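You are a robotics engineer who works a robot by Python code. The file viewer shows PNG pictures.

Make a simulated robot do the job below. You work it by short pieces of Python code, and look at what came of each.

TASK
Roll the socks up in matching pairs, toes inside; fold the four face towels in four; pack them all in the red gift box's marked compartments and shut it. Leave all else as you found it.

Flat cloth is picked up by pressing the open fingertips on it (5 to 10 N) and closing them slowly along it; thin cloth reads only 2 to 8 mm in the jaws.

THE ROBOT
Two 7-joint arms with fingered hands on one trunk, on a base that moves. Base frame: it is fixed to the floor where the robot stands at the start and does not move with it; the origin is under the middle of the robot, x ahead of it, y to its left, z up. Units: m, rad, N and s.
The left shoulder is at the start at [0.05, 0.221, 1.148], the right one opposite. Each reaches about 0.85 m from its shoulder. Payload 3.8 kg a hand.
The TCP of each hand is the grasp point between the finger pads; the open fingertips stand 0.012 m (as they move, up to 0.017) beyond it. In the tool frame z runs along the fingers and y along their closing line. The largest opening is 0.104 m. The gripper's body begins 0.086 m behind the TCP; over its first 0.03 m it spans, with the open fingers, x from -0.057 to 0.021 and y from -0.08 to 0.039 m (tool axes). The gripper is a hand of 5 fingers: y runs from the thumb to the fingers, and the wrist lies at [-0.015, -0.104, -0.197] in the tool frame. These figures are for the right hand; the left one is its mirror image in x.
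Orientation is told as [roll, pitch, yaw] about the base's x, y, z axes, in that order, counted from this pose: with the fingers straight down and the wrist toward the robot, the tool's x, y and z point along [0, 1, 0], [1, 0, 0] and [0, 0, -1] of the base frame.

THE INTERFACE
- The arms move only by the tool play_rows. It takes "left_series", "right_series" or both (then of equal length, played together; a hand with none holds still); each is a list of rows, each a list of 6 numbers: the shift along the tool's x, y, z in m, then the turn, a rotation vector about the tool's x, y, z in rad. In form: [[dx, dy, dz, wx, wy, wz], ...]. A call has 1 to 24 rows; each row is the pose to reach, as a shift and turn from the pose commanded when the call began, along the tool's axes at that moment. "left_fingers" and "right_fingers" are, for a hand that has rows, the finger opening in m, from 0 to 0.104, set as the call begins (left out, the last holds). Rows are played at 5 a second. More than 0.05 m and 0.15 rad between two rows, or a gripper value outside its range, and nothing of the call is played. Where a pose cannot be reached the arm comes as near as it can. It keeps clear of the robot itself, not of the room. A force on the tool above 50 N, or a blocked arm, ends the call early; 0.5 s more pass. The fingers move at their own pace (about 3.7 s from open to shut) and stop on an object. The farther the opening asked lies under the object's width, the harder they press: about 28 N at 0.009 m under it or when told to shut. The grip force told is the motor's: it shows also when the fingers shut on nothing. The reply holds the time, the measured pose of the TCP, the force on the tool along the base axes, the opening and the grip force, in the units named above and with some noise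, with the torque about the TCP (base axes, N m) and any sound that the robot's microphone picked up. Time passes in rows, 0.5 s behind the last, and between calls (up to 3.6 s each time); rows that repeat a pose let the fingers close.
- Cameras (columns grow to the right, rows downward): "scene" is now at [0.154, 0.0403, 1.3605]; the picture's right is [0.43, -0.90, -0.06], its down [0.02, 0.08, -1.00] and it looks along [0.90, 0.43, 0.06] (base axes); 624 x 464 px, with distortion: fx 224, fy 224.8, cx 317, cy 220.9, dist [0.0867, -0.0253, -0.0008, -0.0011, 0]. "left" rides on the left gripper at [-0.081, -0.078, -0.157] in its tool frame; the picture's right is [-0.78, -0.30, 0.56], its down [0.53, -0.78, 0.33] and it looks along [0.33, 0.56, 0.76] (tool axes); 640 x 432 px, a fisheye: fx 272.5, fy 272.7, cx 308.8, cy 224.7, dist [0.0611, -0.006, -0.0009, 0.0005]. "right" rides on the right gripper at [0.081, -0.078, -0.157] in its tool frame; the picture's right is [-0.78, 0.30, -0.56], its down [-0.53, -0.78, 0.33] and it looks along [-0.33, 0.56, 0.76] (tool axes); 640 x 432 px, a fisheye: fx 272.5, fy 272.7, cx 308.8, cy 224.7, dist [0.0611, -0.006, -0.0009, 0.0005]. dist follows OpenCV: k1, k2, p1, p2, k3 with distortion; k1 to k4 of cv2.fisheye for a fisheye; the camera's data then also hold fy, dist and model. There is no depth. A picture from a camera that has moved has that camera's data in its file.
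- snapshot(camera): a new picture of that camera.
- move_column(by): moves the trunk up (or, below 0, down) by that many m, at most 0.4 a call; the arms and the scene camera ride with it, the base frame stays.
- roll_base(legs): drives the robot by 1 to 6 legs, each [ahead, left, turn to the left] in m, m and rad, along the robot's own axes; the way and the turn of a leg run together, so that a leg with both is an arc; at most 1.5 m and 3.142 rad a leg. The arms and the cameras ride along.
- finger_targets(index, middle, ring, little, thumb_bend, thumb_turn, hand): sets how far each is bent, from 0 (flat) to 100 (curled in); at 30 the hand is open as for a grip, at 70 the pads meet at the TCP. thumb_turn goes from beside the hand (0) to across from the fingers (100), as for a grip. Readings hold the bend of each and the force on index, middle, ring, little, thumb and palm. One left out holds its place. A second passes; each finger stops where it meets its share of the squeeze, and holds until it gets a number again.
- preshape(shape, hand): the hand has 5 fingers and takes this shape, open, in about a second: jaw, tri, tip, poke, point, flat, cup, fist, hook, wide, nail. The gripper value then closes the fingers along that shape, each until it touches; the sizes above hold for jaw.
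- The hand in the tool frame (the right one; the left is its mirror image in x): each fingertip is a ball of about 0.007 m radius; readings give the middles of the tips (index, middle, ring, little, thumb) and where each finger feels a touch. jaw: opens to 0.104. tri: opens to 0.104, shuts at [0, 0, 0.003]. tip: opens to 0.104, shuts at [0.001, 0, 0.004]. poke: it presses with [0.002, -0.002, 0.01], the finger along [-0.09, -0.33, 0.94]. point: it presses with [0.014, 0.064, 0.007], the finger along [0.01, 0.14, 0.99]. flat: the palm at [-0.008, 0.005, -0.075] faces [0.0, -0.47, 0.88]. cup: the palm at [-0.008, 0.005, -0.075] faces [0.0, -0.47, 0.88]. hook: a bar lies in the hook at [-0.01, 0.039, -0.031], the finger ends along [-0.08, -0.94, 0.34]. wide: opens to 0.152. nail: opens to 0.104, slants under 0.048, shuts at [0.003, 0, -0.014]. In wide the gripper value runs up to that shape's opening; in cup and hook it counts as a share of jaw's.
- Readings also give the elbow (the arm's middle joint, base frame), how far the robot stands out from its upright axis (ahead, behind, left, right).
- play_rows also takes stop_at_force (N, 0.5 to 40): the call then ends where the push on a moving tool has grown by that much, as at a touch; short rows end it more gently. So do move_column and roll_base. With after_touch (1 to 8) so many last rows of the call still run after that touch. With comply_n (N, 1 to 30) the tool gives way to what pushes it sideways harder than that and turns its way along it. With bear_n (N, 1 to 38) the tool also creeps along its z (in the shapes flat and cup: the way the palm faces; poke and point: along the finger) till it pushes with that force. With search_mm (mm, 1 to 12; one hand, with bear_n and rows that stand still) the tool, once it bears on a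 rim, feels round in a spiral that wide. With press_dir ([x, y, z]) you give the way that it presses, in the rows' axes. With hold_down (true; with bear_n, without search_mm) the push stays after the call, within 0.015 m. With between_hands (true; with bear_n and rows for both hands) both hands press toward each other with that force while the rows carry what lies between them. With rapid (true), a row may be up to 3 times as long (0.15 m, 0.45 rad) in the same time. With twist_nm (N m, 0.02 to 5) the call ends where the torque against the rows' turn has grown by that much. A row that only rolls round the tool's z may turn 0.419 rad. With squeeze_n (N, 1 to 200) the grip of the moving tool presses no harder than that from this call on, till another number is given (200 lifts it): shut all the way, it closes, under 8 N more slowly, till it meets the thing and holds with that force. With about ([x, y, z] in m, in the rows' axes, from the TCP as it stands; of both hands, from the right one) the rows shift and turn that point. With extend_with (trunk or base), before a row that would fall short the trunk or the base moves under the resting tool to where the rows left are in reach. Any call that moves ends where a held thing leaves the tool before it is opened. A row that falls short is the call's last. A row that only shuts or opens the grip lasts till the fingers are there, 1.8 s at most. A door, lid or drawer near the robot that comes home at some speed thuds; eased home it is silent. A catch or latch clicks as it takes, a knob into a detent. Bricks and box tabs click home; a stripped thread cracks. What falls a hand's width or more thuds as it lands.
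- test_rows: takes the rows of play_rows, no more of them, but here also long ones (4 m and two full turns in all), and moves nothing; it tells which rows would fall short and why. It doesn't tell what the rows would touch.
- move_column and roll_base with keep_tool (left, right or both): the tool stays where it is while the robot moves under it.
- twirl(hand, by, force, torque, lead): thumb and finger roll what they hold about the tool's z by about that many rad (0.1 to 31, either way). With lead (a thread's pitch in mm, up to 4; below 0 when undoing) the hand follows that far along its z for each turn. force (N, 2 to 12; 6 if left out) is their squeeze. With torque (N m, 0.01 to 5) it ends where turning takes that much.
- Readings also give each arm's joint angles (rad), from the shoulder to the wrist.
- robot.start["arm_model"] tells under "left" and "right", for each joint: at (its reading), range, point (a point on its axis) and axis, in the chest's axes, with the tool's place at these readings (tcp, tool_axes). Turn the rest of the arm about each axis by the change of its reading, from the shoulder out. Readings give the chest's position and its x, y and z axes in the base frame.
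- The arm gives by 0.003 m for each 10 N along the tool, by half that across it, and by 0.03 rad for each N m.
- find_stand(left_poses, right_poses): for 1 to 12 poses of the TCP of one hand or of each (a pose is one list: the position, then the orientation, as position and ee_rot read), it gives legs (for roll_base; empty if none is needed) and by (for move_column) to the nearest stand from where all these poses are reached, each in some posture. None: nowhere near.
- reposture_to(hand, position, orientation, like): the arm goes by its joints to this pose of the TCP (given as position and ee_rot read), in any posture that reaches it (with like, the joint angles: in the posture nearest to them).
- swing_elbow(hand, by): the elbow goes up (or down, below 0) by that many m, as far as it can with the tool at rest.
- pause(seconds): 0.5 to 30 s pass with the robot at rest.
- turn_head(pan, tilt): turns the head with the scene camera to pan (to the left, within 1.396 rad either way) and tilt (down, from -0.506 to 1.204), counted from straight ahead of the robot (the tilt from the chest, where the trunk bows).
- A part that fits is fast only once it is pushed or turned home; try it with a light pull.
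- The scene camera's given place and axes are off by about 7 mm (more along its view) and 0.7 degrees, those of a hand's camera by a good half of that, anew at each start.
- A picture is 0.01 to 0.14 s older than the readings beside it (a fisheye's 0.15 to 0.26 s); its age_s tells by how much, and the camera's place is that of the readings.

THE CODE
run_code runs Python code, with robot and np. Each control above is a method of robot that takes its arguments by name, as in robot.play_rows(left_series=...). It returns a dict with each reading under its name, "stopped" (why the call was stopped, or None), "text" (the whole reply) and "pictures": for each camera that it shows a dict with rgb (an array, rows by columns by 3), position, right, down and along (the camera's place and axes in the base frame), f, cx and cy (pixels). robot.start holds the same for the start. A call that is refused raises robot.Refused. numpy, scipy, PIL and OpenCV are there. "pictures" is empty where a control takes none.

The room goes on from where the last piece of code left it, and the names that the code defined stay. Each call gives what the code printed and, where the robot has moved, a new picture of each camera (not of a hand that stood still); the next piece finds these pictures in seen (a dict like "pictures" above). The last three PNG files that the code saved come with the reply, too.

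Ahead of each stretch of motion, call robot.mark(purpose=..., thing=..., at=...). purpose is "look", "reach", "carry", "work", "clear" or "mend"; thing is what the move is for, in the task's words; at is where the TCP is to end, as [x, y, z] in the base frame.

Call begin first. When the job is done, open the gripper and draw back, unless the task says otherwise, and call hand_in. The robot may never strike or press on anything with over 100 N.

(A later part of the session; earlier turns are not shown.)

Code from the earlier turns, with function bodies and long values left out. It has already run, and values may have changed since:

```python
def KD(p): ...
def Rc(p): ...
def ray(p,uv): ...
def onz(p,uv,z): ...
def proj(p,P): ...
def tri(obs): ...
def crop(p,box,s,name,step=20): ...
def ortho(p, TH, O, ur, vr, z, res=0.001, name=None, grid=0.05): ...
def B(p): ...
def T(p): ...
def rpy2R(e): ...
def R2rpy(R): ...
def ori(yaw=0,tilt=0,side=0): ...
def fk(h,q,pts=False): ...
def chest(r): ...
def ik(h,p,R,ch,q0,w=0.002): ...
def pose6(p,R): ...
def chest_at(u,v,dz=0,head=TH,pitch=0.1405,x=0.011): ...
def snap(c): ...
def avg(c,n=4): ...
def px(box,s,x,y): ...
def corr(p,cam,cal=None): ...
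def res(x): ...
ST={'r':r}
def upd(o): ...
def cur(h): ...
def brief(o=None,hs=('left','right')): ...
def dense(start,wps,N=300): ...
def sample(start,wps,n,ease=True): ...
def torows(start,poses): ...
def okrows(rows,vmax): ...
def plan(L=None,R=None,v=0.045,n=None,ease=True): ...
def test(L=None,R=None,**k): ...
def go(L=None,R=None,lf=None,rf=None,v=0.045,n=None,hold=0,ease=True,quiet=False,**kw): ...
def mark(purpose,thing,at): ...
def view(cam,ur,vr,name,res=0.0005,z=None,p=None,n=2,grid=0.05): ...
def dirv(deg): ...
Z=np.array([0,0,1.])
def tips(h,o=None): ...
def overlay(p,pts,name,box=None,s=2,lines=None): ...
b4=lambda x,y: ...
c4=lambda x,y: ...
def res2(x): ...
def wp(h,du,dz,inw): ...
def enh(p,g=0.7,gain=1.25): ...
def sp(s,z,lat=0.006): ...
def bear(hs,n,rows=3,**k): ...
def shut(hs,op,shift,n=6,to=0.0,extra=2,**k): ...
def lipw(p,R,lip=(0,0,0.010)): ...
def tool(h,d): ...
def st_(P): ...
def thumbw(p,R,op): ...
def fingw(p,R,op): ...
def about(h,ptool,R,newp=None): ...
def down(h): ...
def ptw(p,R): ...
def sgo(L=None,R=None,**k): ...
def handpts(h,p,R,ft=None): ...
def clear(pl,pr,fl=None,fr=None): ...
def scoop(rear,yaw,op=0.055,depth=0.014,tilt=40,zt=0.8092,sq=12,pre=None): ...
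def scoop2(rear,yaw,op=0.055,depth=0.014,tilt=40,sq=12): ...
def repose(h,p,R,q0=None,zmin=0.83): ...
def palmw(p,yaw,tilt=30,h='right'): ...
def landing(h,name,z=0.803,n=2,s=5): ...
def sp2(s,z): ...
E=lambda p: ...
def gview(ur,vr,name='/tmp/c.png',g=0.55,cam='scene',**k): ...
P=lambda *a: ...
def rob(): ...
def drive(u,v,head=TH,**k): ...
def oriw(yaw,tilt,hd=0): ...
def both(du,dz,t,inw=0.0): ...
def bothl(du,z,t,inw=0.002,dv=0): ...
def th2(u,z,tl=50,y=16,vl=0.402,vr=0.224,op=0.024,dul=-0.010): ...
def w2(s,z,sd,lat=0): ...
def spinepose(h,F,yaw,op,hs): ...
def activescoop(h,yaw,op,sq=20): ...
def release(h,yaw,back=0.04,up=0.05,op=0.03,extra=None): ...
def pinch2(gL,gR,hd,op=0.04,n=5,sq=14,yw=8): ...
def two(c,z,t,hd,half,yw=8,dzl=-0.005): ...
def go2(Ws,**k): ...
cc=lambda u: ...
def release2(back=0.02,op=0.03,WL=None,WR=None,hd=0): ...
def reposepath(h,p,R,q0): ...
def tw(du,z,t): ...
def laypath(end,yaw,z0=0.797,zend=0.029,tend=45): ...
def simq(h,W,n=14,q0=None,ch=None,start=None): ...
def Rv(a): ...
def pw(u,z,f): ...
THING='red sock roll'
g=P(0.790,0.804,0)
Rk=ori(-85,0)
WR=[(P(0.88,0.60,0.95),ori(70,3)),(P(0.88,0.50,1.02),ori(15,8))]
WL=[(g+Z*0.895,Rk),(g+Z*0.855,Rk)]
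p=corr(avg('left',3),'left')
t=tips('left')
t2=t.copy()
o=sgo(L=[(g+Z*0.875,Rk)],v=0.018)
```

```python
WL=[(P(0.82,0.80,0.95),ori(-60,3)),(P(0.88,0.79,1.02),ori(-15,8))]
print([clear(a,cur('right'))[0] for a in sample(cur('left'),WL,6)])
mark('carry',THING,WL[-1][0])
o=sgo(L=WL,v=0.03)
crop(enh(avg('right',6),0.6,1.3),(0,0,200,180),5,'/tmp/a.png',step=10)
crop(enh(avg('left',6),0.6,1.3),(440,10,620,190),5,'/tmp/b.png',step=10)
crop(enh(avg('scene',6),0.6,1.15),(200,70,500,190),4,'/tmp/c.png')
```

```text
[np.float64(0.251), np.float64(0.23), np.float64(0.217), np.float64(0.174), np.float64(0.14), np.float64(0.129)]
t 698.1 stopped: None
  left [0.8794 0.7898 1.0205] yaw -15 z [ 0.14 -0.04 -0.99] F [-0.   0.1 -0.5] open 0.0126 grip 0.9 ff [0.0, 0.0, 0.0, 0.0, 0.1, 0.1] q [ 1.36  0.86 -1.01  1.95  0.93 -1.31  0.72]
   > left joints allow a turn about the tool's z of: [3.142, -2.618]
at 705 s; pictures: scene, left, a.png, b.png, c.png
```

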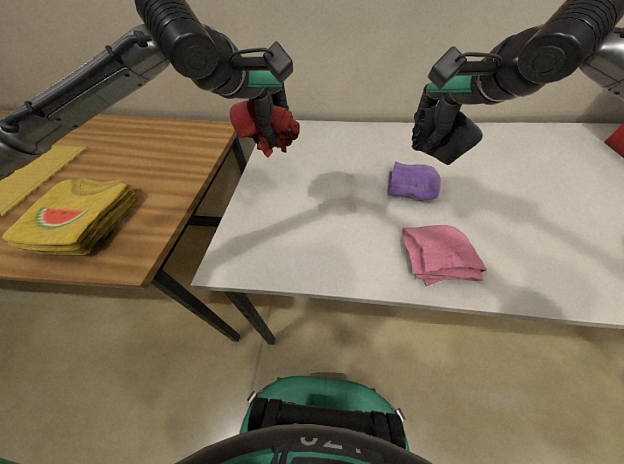

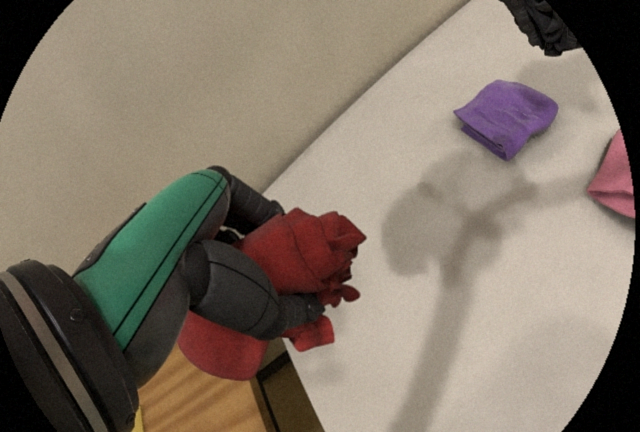

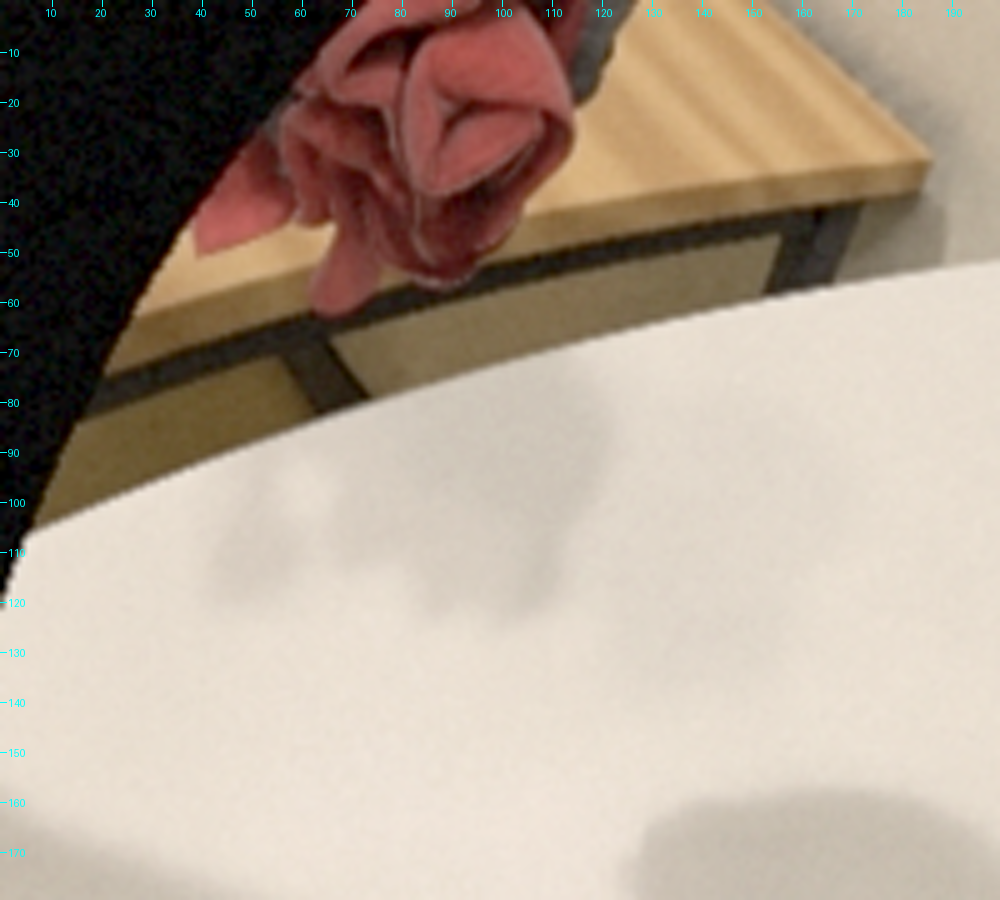

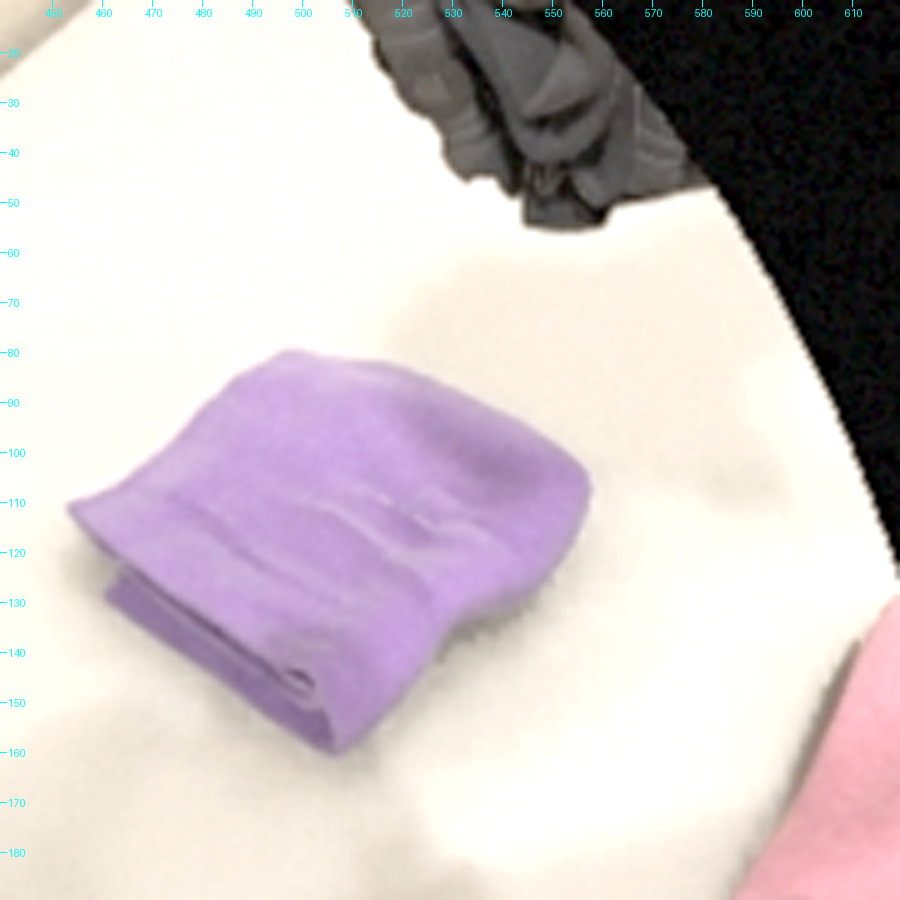

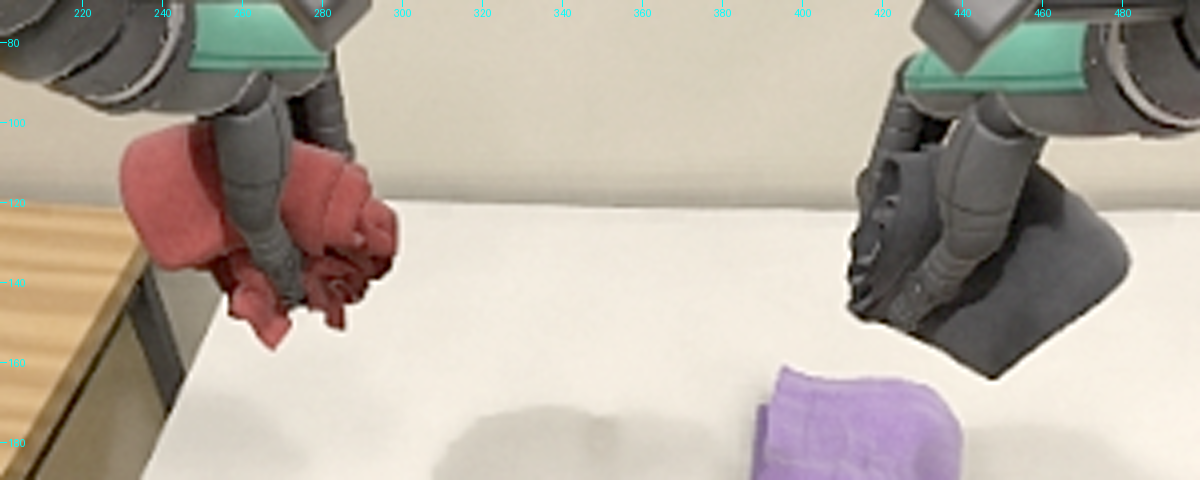

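```python
brief(None);print(np.round(rob(),3),T(ST['r']['right_elbow']).round(2),T(ST['r']['left_elbow']).round(2))
THING='sock rolls'
mark('carry',THING,P(0.964,-0.47,1.02))
o=drive(0.40,-0.30);brief(o)
```

```text
t 698.1 stopped: None
  left [0.8794 0.7898 1.0205] yaw -15 z [ 0.14 -0.04 -0.99] F [-0.   0.1 -0.5] open 0.0126 grip 0.9 ff [0.0, 0.0, 0.0, 0.0, 0.1, 0.1] q [ 1.36  0.86 -1.01  1.95  0.93 -1.31  0.72]
  right [0.8799 0.5005 1.0201] yaw 15 z [ 0.14  0.03 -0.99] F [ 0.5 -0.5  0.5] open 0.0072 grip 0.2 ff [0.0, 0.1, 0.0, 0.0, 0.0, 0.1] q [ 1.39  0.93 -1.04  1.94  1.   -1.26  0.67]
   > left joints allow a turn about the tool's z of: [3.142, -2.618]
[0.316 0.659 0.582] [0.55 0.22 1.1 ] [0.56 1.08 1.09]
robot [ 0.394 -0.293  0.575]
t 715.3 stopped: None
  left [ 0.9602 -0.1644  1.0202] yaw -15 z [ 0.14 -0.04 -0.99] F [ 0.   0.2 -0.4] open 0.0126 grip 0.7 ff [0.1, 0.0, 0.0, 0.1, 0.0, 0.1] q [ 1.36  0.86 -1.01  1.95  0.93 -1.31  0.72]
  right [ 0.9591 -0.4536  1.0203] yaw 15 z [ 0.14  0.03 -0.99] F [ 0.3 -0.2  0.7] open 0.0072 grip 0.1 ff [0.1, 0.0, 0.0, 0.0, 0.1, 0.0] q [ 1.39  0.94 -1.04  1.94  1.   -1.26  0.67]
at 716 s; pictures: scene, right, left
```

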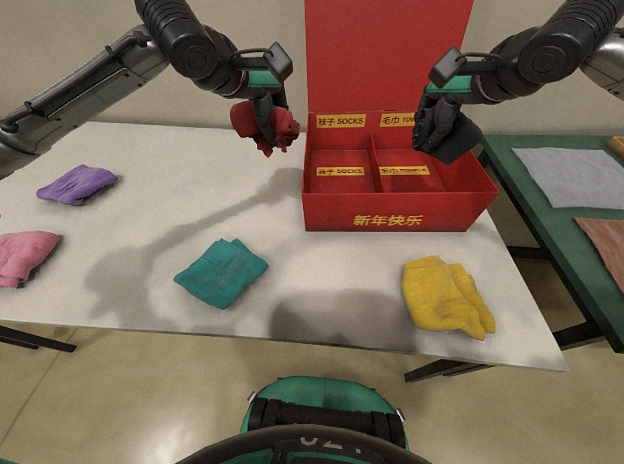

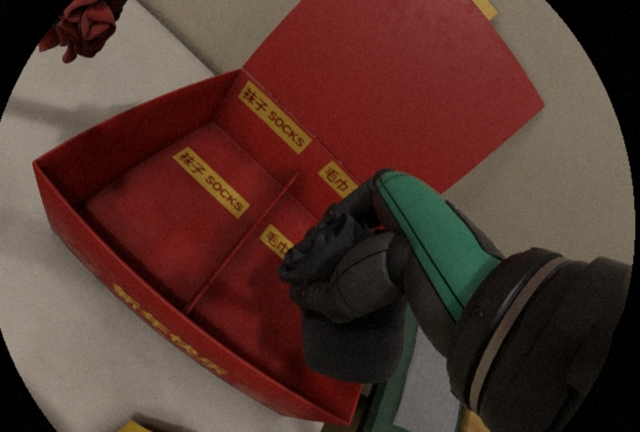

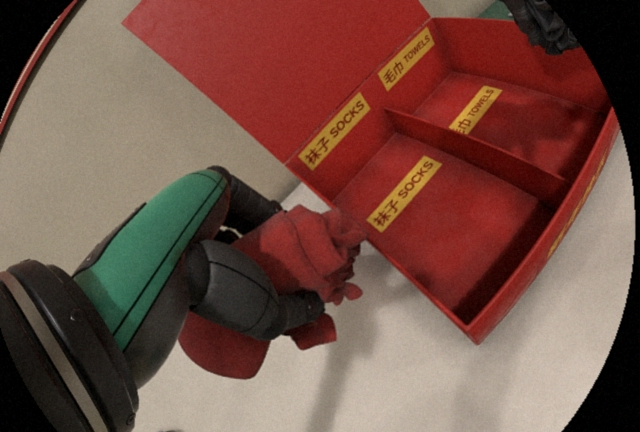

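```python
pl=corr(avg('left',6),'left');pr=corr(avg('right',6),'right');ps=corr(avg('scene',8),'scene')
crop(enh(pl,0.6,1.25),(270,0,640,360),3,'/tmp/a.png',step=20)
crop(enh(pr,0.5,1.35),(20,50,400,432),3,'/tmp/b.png',step=20)
crop(enh(ps,0.65,1.2),(290,90,510,245),5,'/tmp/c.png',step=10)
```

```text
at 718 s; pictures: a.png, b.png, c.png
```

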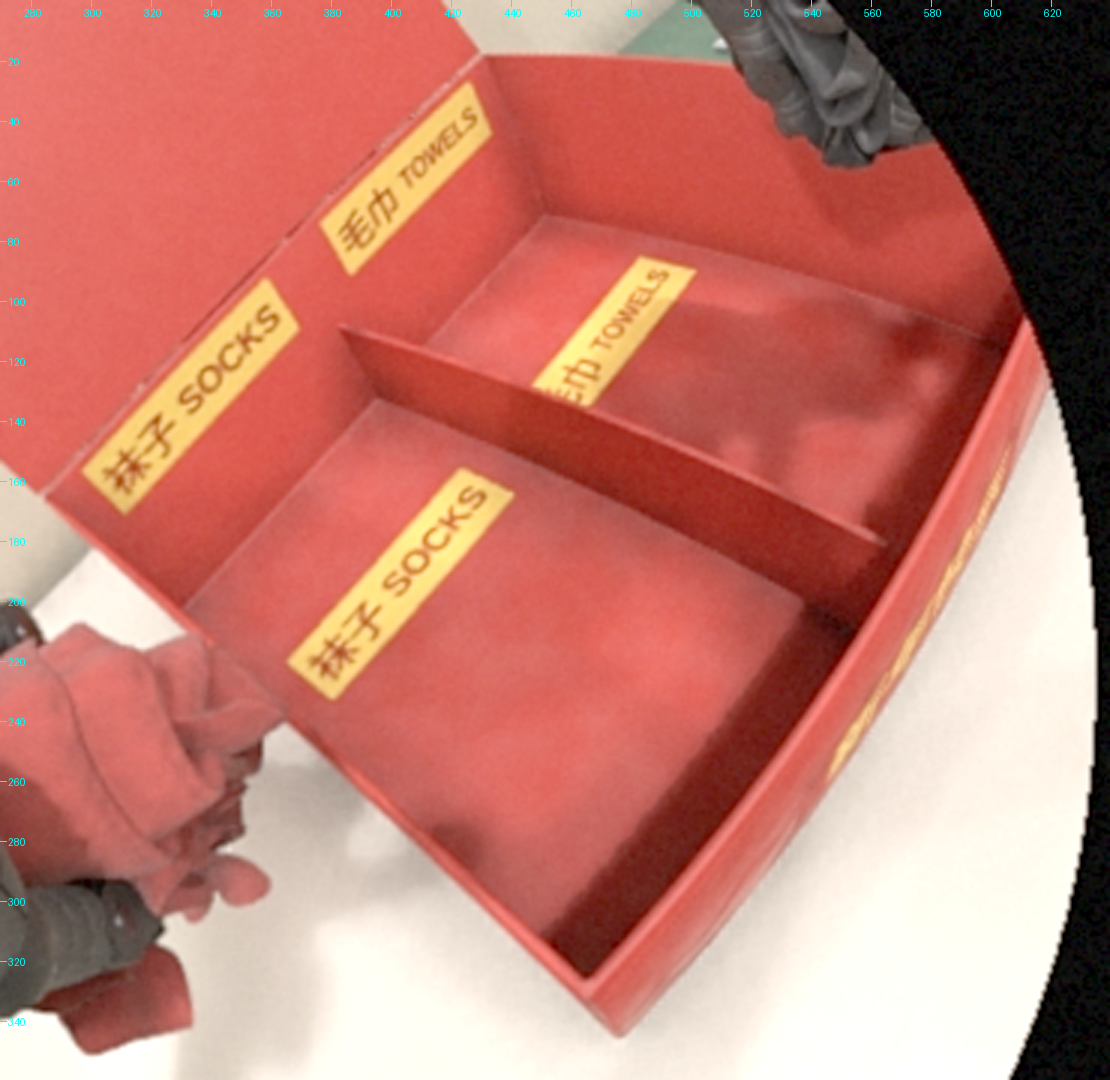

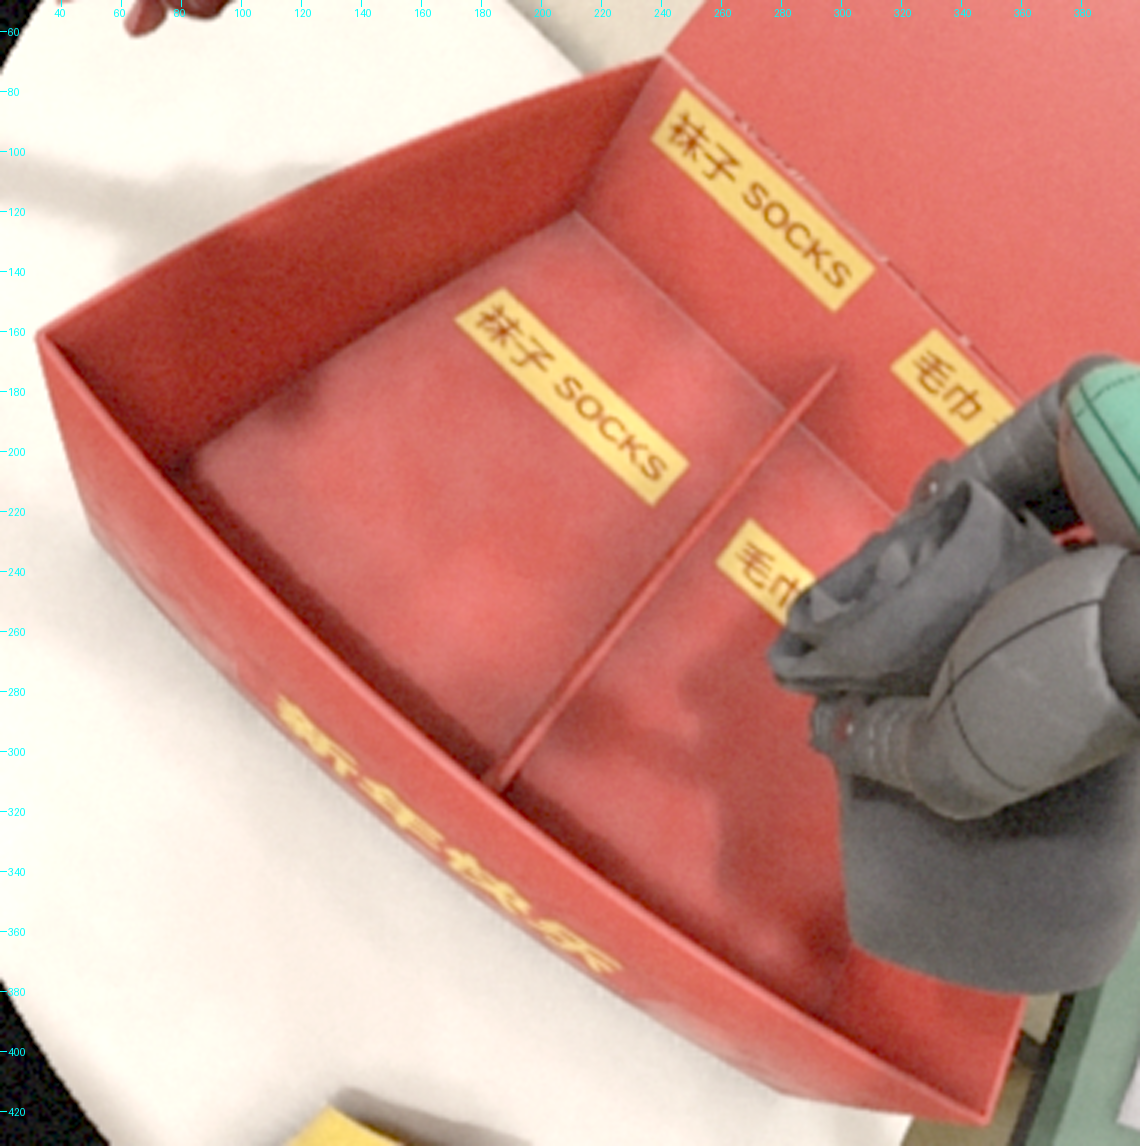

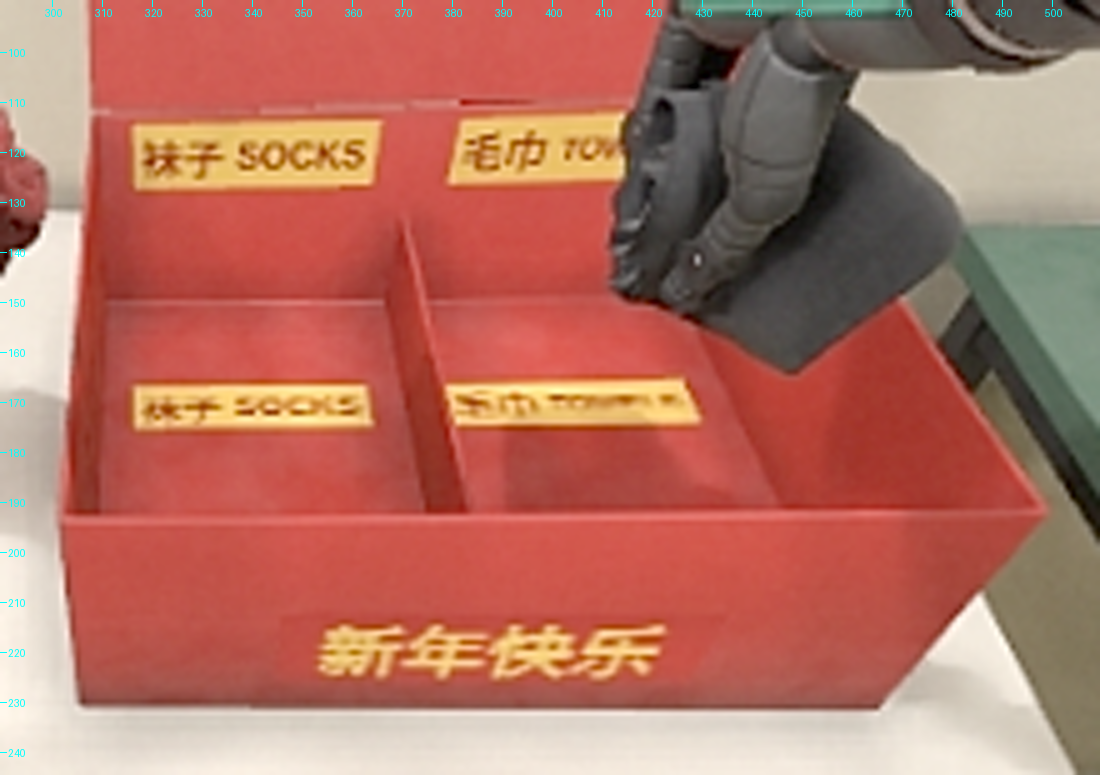

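```python
F={'rimFL':[(pl,(465,329)),(pr,(33,161.5)),(ps,(302,193))],'rimBL':[(pl,(284,165)),(pr,(241,67)),(ps,(308,112))],'rimFR':[(pr,(348.5,423)),(ps,(498.5,192))],
'botFL':[(pl,(476,345)),(pr,(51,227)),(ps,(305.5,230.5))],'botFR':[(pr,(281,414)),(ps,(465.5,231))],
'divB':[(pl,(383,108.5)),(pr,(297.5,172)),(ps,(370,133))],'floorBL':[(pr,(211.5,119.5)),(ps,(311,149.5))],
'lblS1':[(pl,(365,220)),(pr,(186.5,145.5)),(ps,(316,166.5))],'lblS2':[(pl,(441,164)),(pr,(237,218)),(ps,(364,174.5))],
'lidTL':[(pl,(122,23)),]}
for k,v in F.items():
    if len(v)>1:
        X,e=tri(v);print(k,T(X).round(4),e)
print('rimBR',T(onz(pl,[(430,18)],0.932)).round(3),'divF',T(onz(pl,[(564,181)],0.865)).round(3),'floorBR',T(onz(pl,[(451,71)],0.802)).round(3),T(onz(pl,[(395,133)],0.802)).round(3))
```

```text
rimFL [ 0.8834 -0.2199  0.9296] [0.0025, 0.0024, 0.0002]
rimBL [ 1.2471 -0.1933  0.9245] [0.0019, 0.0039, 0.002]
rimFR [ 0.91   -0.6213  0.9299] [0.0017, 0.0017]
botFL [ 0.8833 -0.2185  0.7926] [0.003, 0.0024, 0.0008]
botFR [ 0.9088 -0.6206  0.7963] [0.0002, 0.0002]
divB [ 1.251  -0.3983  0.8546] [0.0006, 0.0023, 0.0019]
floorBL [ 1.2449 -0.1969  0.7932] [0.0013, 0.0013]
lblS1 [ 1.1465 -0.2241  0.7945] [0.0021, 0.0017, 0.0004]
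lblS2 [ 1.1158 -0.3823  0.7933] [0.0026, 0.002, 0.0013]
rimBR [[ 1.25  -0.586  0.932]] divF [[ 0.917 -0.415  0.865]] floorBR [[ 1.252 -0.587  0.802]] [[ 1.238 -0.388  0.802]]
at 718 s; pictures: none, as the robot has not moved
```

```python
BO=P(0.883,-0.220,0);HB=3.9
def bx(a,b,z): return BO+dirv(HB)*a+dirv(HB-90)*b+Z*z
def tobox(p):
    p=np.atleast_2d(p)-BO;return np.c_[p@dirv(HB),p@dirv(HB-90),p[:,2]]
WALLS=[((0,0,0.79),(0.004,0.402,0.929)),((0.361,0,0.79),(0.365,0.402,0.929)),((0,0,0.79),(0.365,0.004,0.929)),((0,0.398,0.79),(0.365,0.402,0.929)),((0,0.199,0.79),(0.365,0.203,0.858)),((0.365,0,0.929),(0.42,0.402,1.30))]
def ftj(h,op):
    m=1 if h=='right' else -1;y=op/2+0.007
    return np.array([[0.006,y,0.004],[-0.011,y,0.004],[-0.028,y,0],[-0.043,y,-0.012],[0,-y,0.003]])*[m,1,1]
def boxclear(h,p,R,op=None,walls=None):
    A,r_=handpts(h,p,R,None if op is None else ftj(h,op));Q=tobox(A);best=(9,)
    for j,(lo,hi) in enumerate(walls or WALLS):
        d=np.linalg.norm(np.maximum(0,np.maximum(np.array(lo)-Q,Q-np.array(hi))),axis=1)-r_;i=d.argmin()
        if d[i]<best[0]: best=(round(float(d[i]),3),j,int(i//6))
    return best
Rk=ori(-6,0);g=bx(0.228,0.108,0)
WL=[(bx(0.17,0.08,1.0),ori(-10,4)),(g+Z*0.93,Rk),(g+Z*0.84,Rk)]
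WR=[(P(0.94,-0.51,1.02),ori(15,6))]
for a,b in zip(sample(cur('left'),WL+[(g+Z*0.815,Rk)],8),sample(cur('right'),WR,8)): print(clear(a,b)[0],clear(a,cur('right'))[0],boxclear('left',*a),boxclear('left',*a,op=0.09))
test(L=WL+[(g+Z*0.815,Rk)])
```

```text
0.114 0.111 (0.081, 2, 3) (0.084, 2, 14)
0.08 0.07 (0.07, 2, 14) (0.068, 2, 14)
0.073 0.058 (0.074, 2, 9) (0.073, 2, 14)
0.066 0.04 (0.075, 2, 9) (0.081, 2, 14)
0.069 0.035 (0.056, 2, 12) (0.053, 5, 11)
0.078 0.033 (0.053, 2, 12) (0.049, 1, 11)
0.101 0.052 (0.047, 2, 10) (0.047, 2, 10)
0.109 0.058 (0.047, 2, 0) (0.047, 2, 0)
11 rows: left hand would fall short: row 11 (row 11: the arm is stretched; short by 0.01 m and 0.0 rad; the last pose is in reach with the trunk moved by -0.1 m; with extend_with the robot looks for a place from which the rows are in reach)
left fingertips at the last pose, as now bent (base frame): [[1.118, 0.356, 0.811], [1.11, 0.371, 0.811], [1.097, 0.383, 0.814], [1.091, 0.397, 0.827], [1.085, 0.347, 0.811]]
at 718 s; pictures: scene
```

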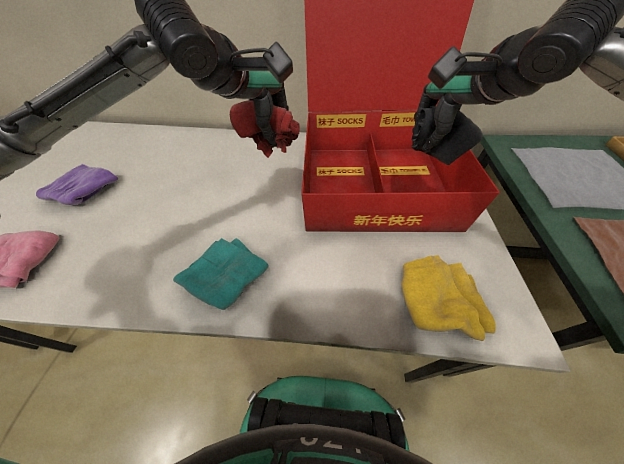

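```python
THING='red sock roll'
Rk=ori(-10,9);g=bx(0.228,0.106,0)
WL=[(bx(0.17,0.08,1.0),ori(-12,8)),(g+Z*0.93,Rk),(g+Z*0.835,Rk)]
print(boxclear('left',g+Z*0.815,Rk,0.09))
test(L=WL+[(g+Z*0.812,Rk)])
mark('carry',THING,g+Z*0.82)
o=sgo(L=WL,R=WR,v=0.028)
o=go(L=[(g+Z*0.817,Rk)],v=0.005,ease=False,stop_at_force=2.0)
crop(enh(avg('left',3),0.6,1.25),(160,120,500,432),3,'/tmp/a.png')
crop(enh(avg('right',3),0.5,1.35),(20,20,340,300),3,'/tmp/b.png')
```

```text
(0.033, 2, 0)
11 rows: every row is in reach
left fingertips at the last pose, as now bent (base frame): [[1.117, 0.357, 0.81], [1.11, 0.372, 0.81], [1.097, 0.385, 0.812], [1.091, 0.399, 0.825], [1.084, 0.35, 0.804]]
t 722.1 stopped: None
  left [ 1.1178 -0.3122  0.835 ] yaw -10 z [ 0.15 -0.03 -0.99] F [-0.   0.1 -0.3] open 0.0126 grip 0.6 ff [0.0, 0.0, 0.0, 0.0, 0.0, 0.0] q [ 1.34  0.05 -1.26  0.77  0.61 -0.83  0.72]
  right [ 0.94   -0.5113  1.0198] yaw 15 z [ 0.1   0.03 -0.99] F [ 0.6 -0.5  0.7] open 0.0072 grip 0.8 ff [0.1, 0.0, 0.1, 0.0, 0.0, 0.1] q [ 1.34  1.11 -0.98  1.98  1.13 -1.22  0.56]
   > left joints allow a turn about the tool's z of: [0.524, -0.524]
   > right joints allow a turn about the tool's z of: [2.793, -3.142]
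t 723.9 stopped: stopped in row 4 (left hand): the force on the tool changed by as much as was asked; the commanded pose now lies on the row's line, as far along as the tool got
  left [ 1.1176 -0.3099  0.8198] yaw -10 z [ 0.15 -0.03 -0.99] F [-0.2  0.   1.2] open 0.0126 grip 0.6 ff [0.1, 0.1, 0.0, 0.0, 0.1, 0.0] q [ 1.32  0.04 -1.26  0.74  0.6  -0.79  0.72]
   > left joints allow a turn about the tool's z of: [0.349, -0.524]
   > stopped in row 4 (left hand): the force on the tool changed by as much as was asked; the commanded pose now lies on the row's line, as far along as the tool got
at 725 s; pictures: scene, right, left, a.png, b.png
```

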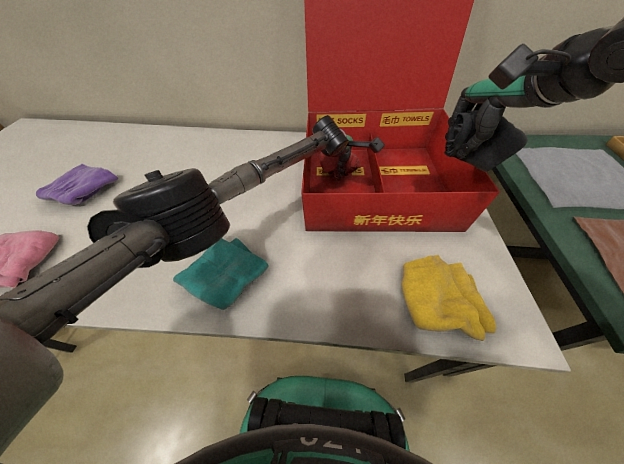

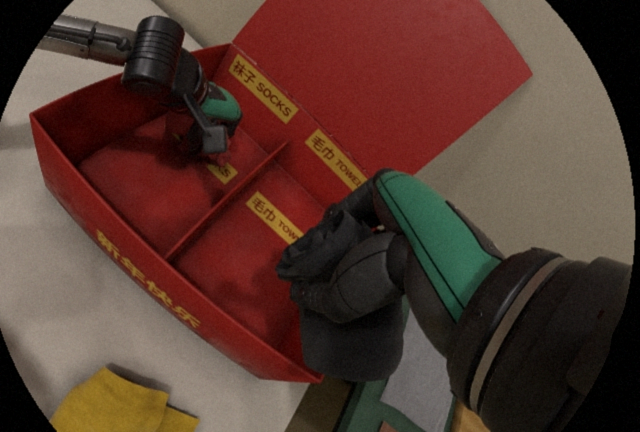

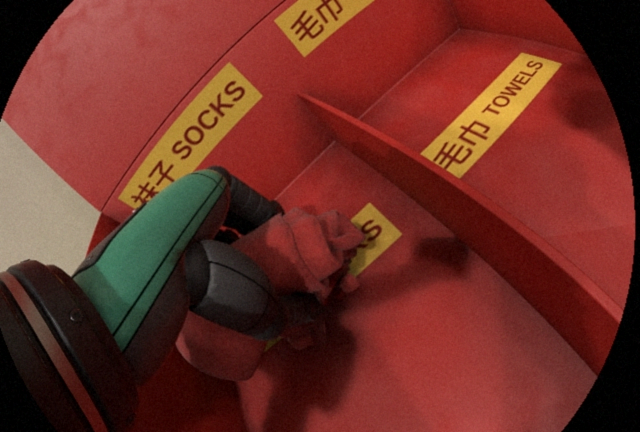

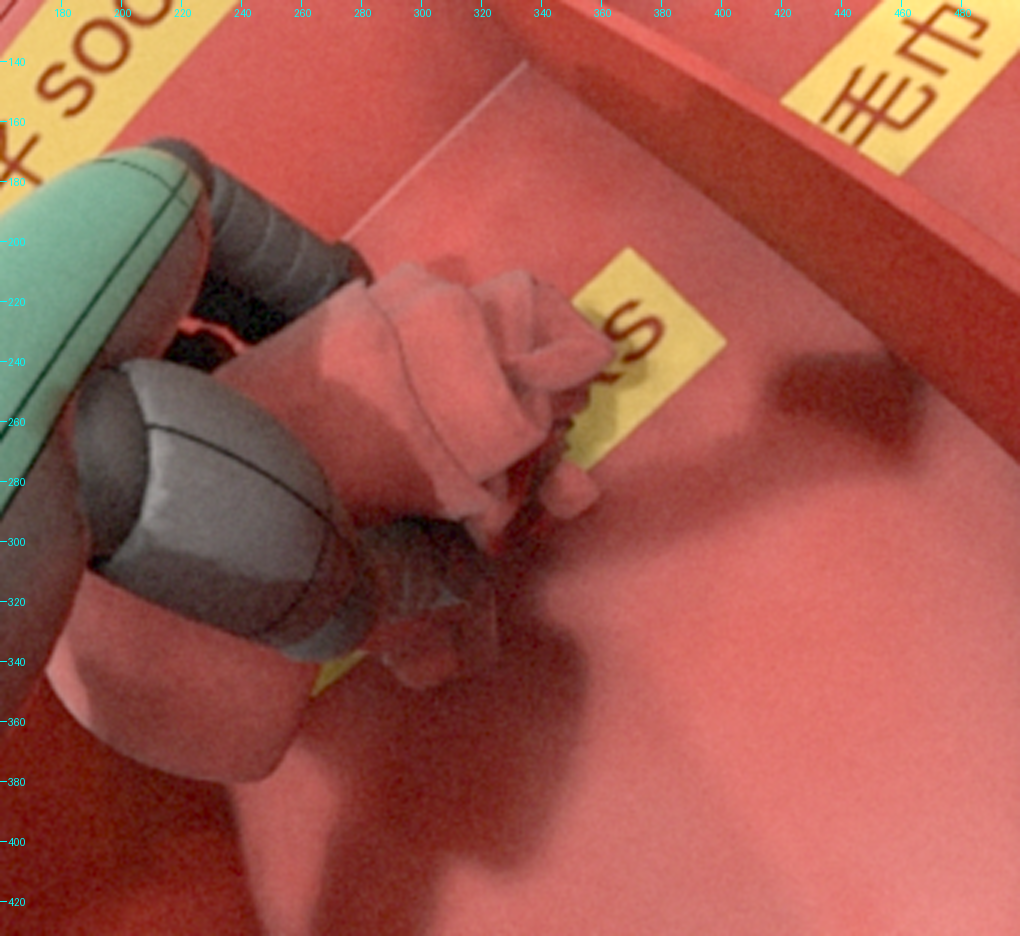

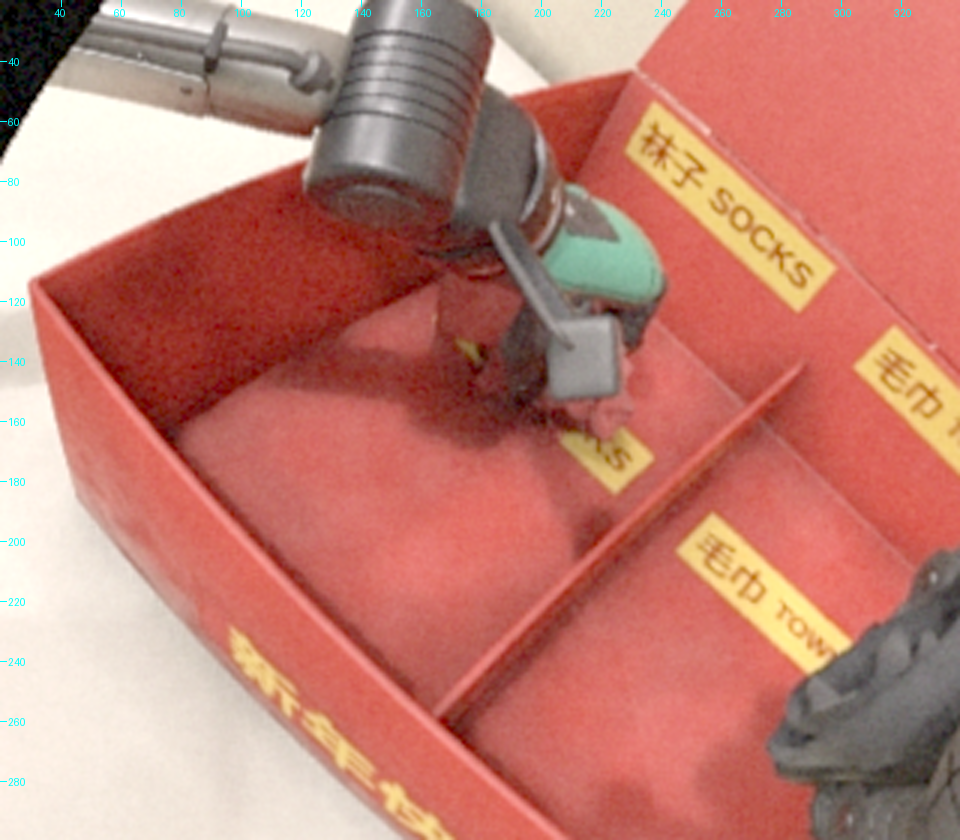

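```python
p,R=cur('left');print(p)
mark('clear',THING,p+Z*0.16)
o=go(L=[(p+Z*0.007,R)],lf=0.088,n=14,ease=False)
crop(enh(avg('left',3),0.6,1.25),(160,120,500,432),3,'/tmp/a.png')
```

```text
[ 1.1176 -0.3099  0.8198]
t 728.5 stopped: None
  left [ 1.1176 -0.3092  0.826 ] yaw -10 z [ 0.15 -0.03 -0.99] F [-0.3  0.2 -0.3] open 0.0864 grip 0.1 ff [0.0, 0.0, 0.0, 0.1, 0.1, 0.0] q [ 1.32  0.05 -1.26  0.76  0.6  -0.81  0.72]
   > left joints allow a turn about the tool's z of: [0.524, -0.524]
at 729 s; pictures: scene, left, a.png
```

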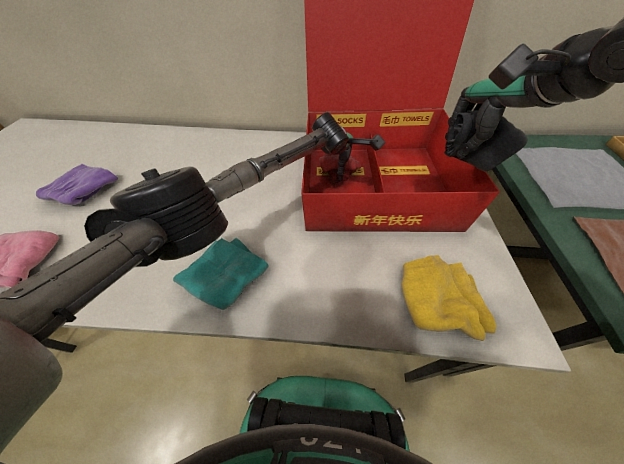

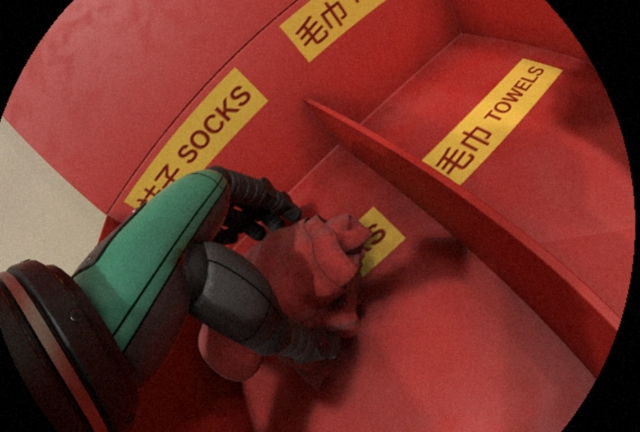

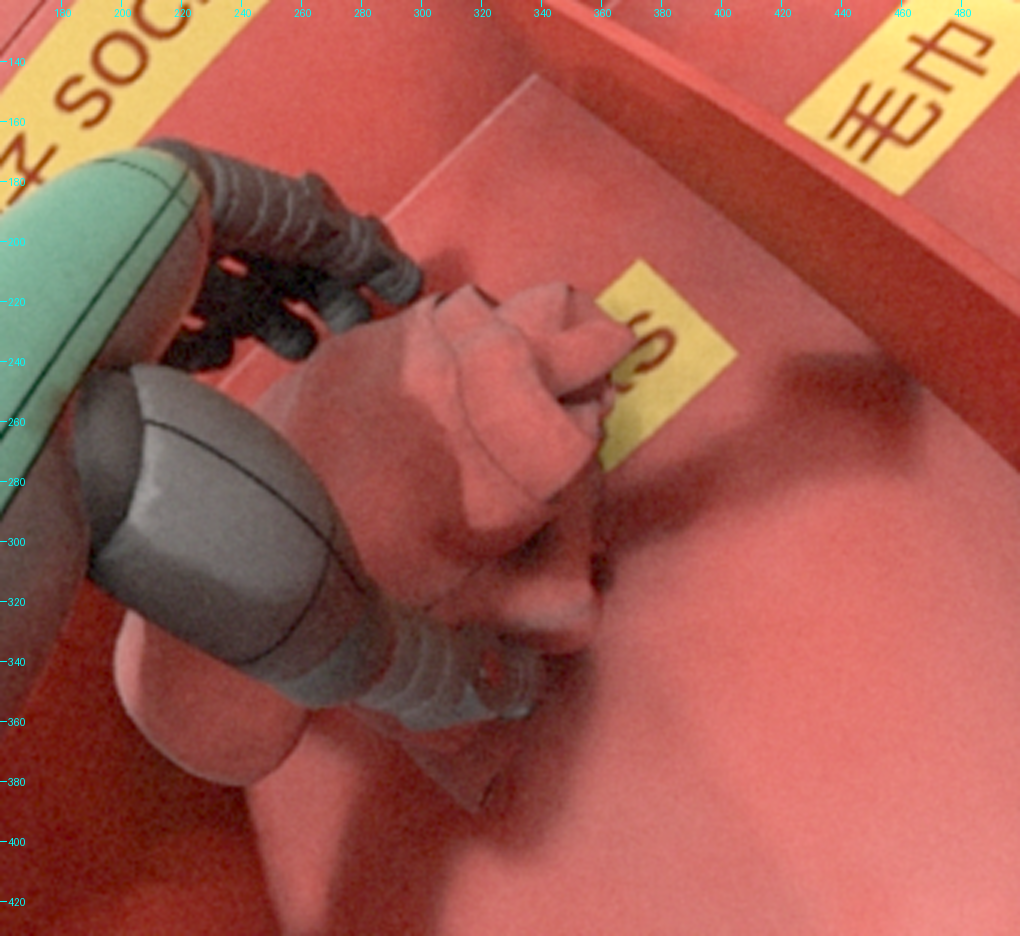

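```python
p,R=cur('left')
o=sgo(L=[(p+Z*0.09,R)],v=0.02,quiet=True)
crop(enh(avg('left',3),0.6,1.25),(200,160,500,432),3,'/tmp/a.png')
THING='grey sock roll'
Rk=ori(10,-2);g=bx(0.112,0.076,0)
WL=[(p+P(-0.02,0.01,0.16),R),(P(1.0,-0.12,1.01),ori(0,6)),(P(0.93,0.02,0.98),ori(5,6))]
WR=[(P(0.95,-0.48,1.02),ori(14,4)),(P(0.98,-0.37,1.01),ori(12,0)),(g+Z*0.965,Rk)]
for a,b in zip(sample(cur('left'),WL,10),sample(cur('right'),WR,10)): print(clear(a,b)[0],boxclear('left',*a),boxclear('right',*b))
print(boxclear('right',g+Z*0.817,Rk,0.09),boxclear('right',g+Z*0.817,Rk))
test(L=WL,R=WR+[(g+Z*0.815,Rk)])
```

```text
0.082 (0.062, 5, 11) (0.077, 0, 14)
0.059 (0.072, 5, 11) (0.079, 0, 14)
0.051 (0.071, 2, 14) (0.082, 0, 14)
0.05 (0.055, 2, 14) (0.085, 0, 14)
0.038 (0.067, 2, 14) (0.087, 0, 14)
0.043 (0.103, 2, 3) (0.09, 0, 14)
0.058 (0.141, 2, 3) (0.088, 0, 14)
0.082 (0.183, 2, 3) (0.085, 0, 14)
0.103 (0.216, 2, 3) (0.07, 2, 3)
0.111 (0.227, 2, 3) (0.063, 2, 3)
(0.027, 0, 0) (0.027, 0, 0)
14 rows: every row is in reach
left fingertips at the last pose, as now bent (base frame): [[0.807, 0.557, 0.98], [0.796, 0.57, 0.98], [0.786, 0.582, 0.984], [0.776, 0.594, 1.0], [0.723, 0.497, 0.97]]
right fingertips at the last pose, as now bent (base frame): [[0.994, 0.321, 0.811], [1.007, 0.309, 0.811], [1.013, 0.294, 0.814], [1.025, 0.283, 0.827], [0.98, 0.297, 0.813]]
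at 731 s; pictures: scene, left, a.png
```

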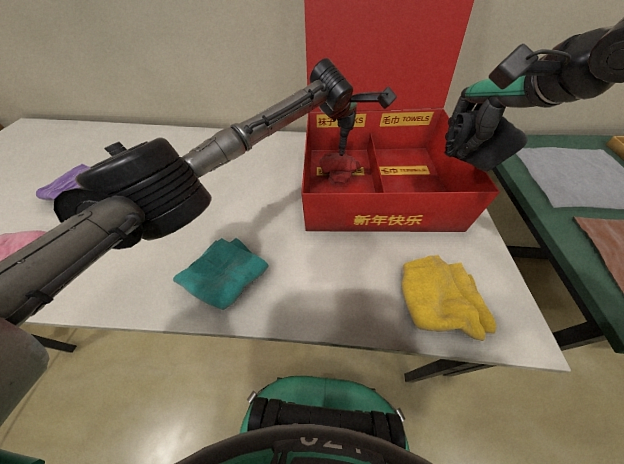

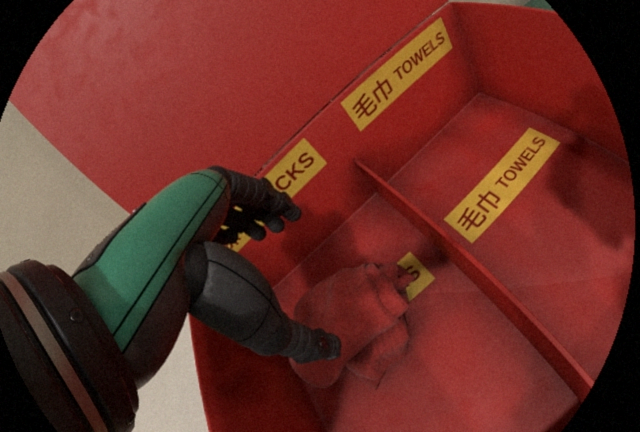

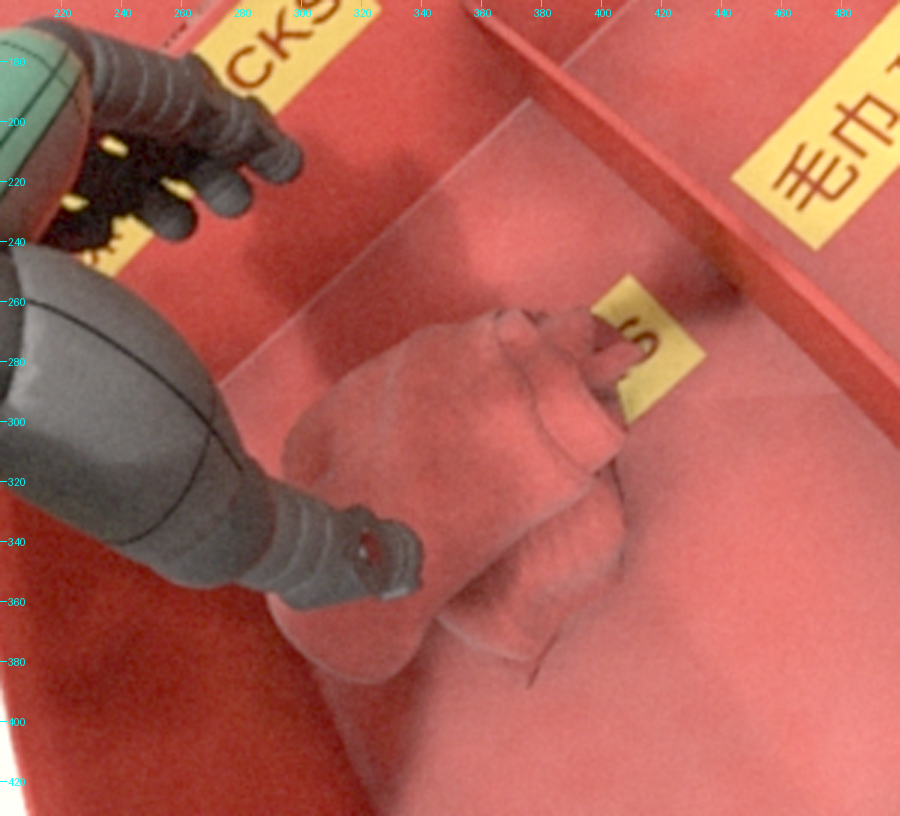

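```python
Rk=ori(10,-5);g=bx(0.102,0.074,0)
WR=[(P(0.95,-0.48,1.02),ori(14,4)),(P(0.975,-0.37,1.01),ori(12,-1)),(g+Z*0.965,Rk)]
print(boxclear('right',g+Z*0.817,Rk,0.09))
mark('carry',THING,g+Z*0.82)
o=sgo(L=WL,R=WR,v=0.03,quiet=True)
o=sgo(R=[(g+Z*0.835,Rk)],v=0.025,quiet=True)
o=go(R=[(g+Z*0.819,Rk)],v=0.005,ease=False,stop_at_force=2.0)
crop(enh(avg('right',3),0.5,1.35),(140,120,480,432),3,'/tmp/a.png')
```

```text
(0.024, 0, 13)
t 739.0 stopped: stopped in row 4 (right hand): the force on the tool changed by as much as was asked; the commanded pose now lies on the row's line, as far along as the tool got
  right [ 0.9901 -0.2867  0.8201] yaw 10 z [-0.08 -0.01 -1.  ] F [ 0.3 -0.4  2.1] open 0.0072 grip 0.9 ff [0.2, 0.0, 0.0, 0.0, 0.1, 0.0] q [ 1.28  0.3  -1.33  1.34  0.72 -1.2   0.88]
   > right joints allow a turn about the tool's z of: [1.396, -1.396]
   > stopped in row 4 (right hand): the force on the tool changed by as much as was asked; the commanded pose now lies on the row's line, as far along as the tool got
at 739 s; pictures: scene, right, left, a.png
```

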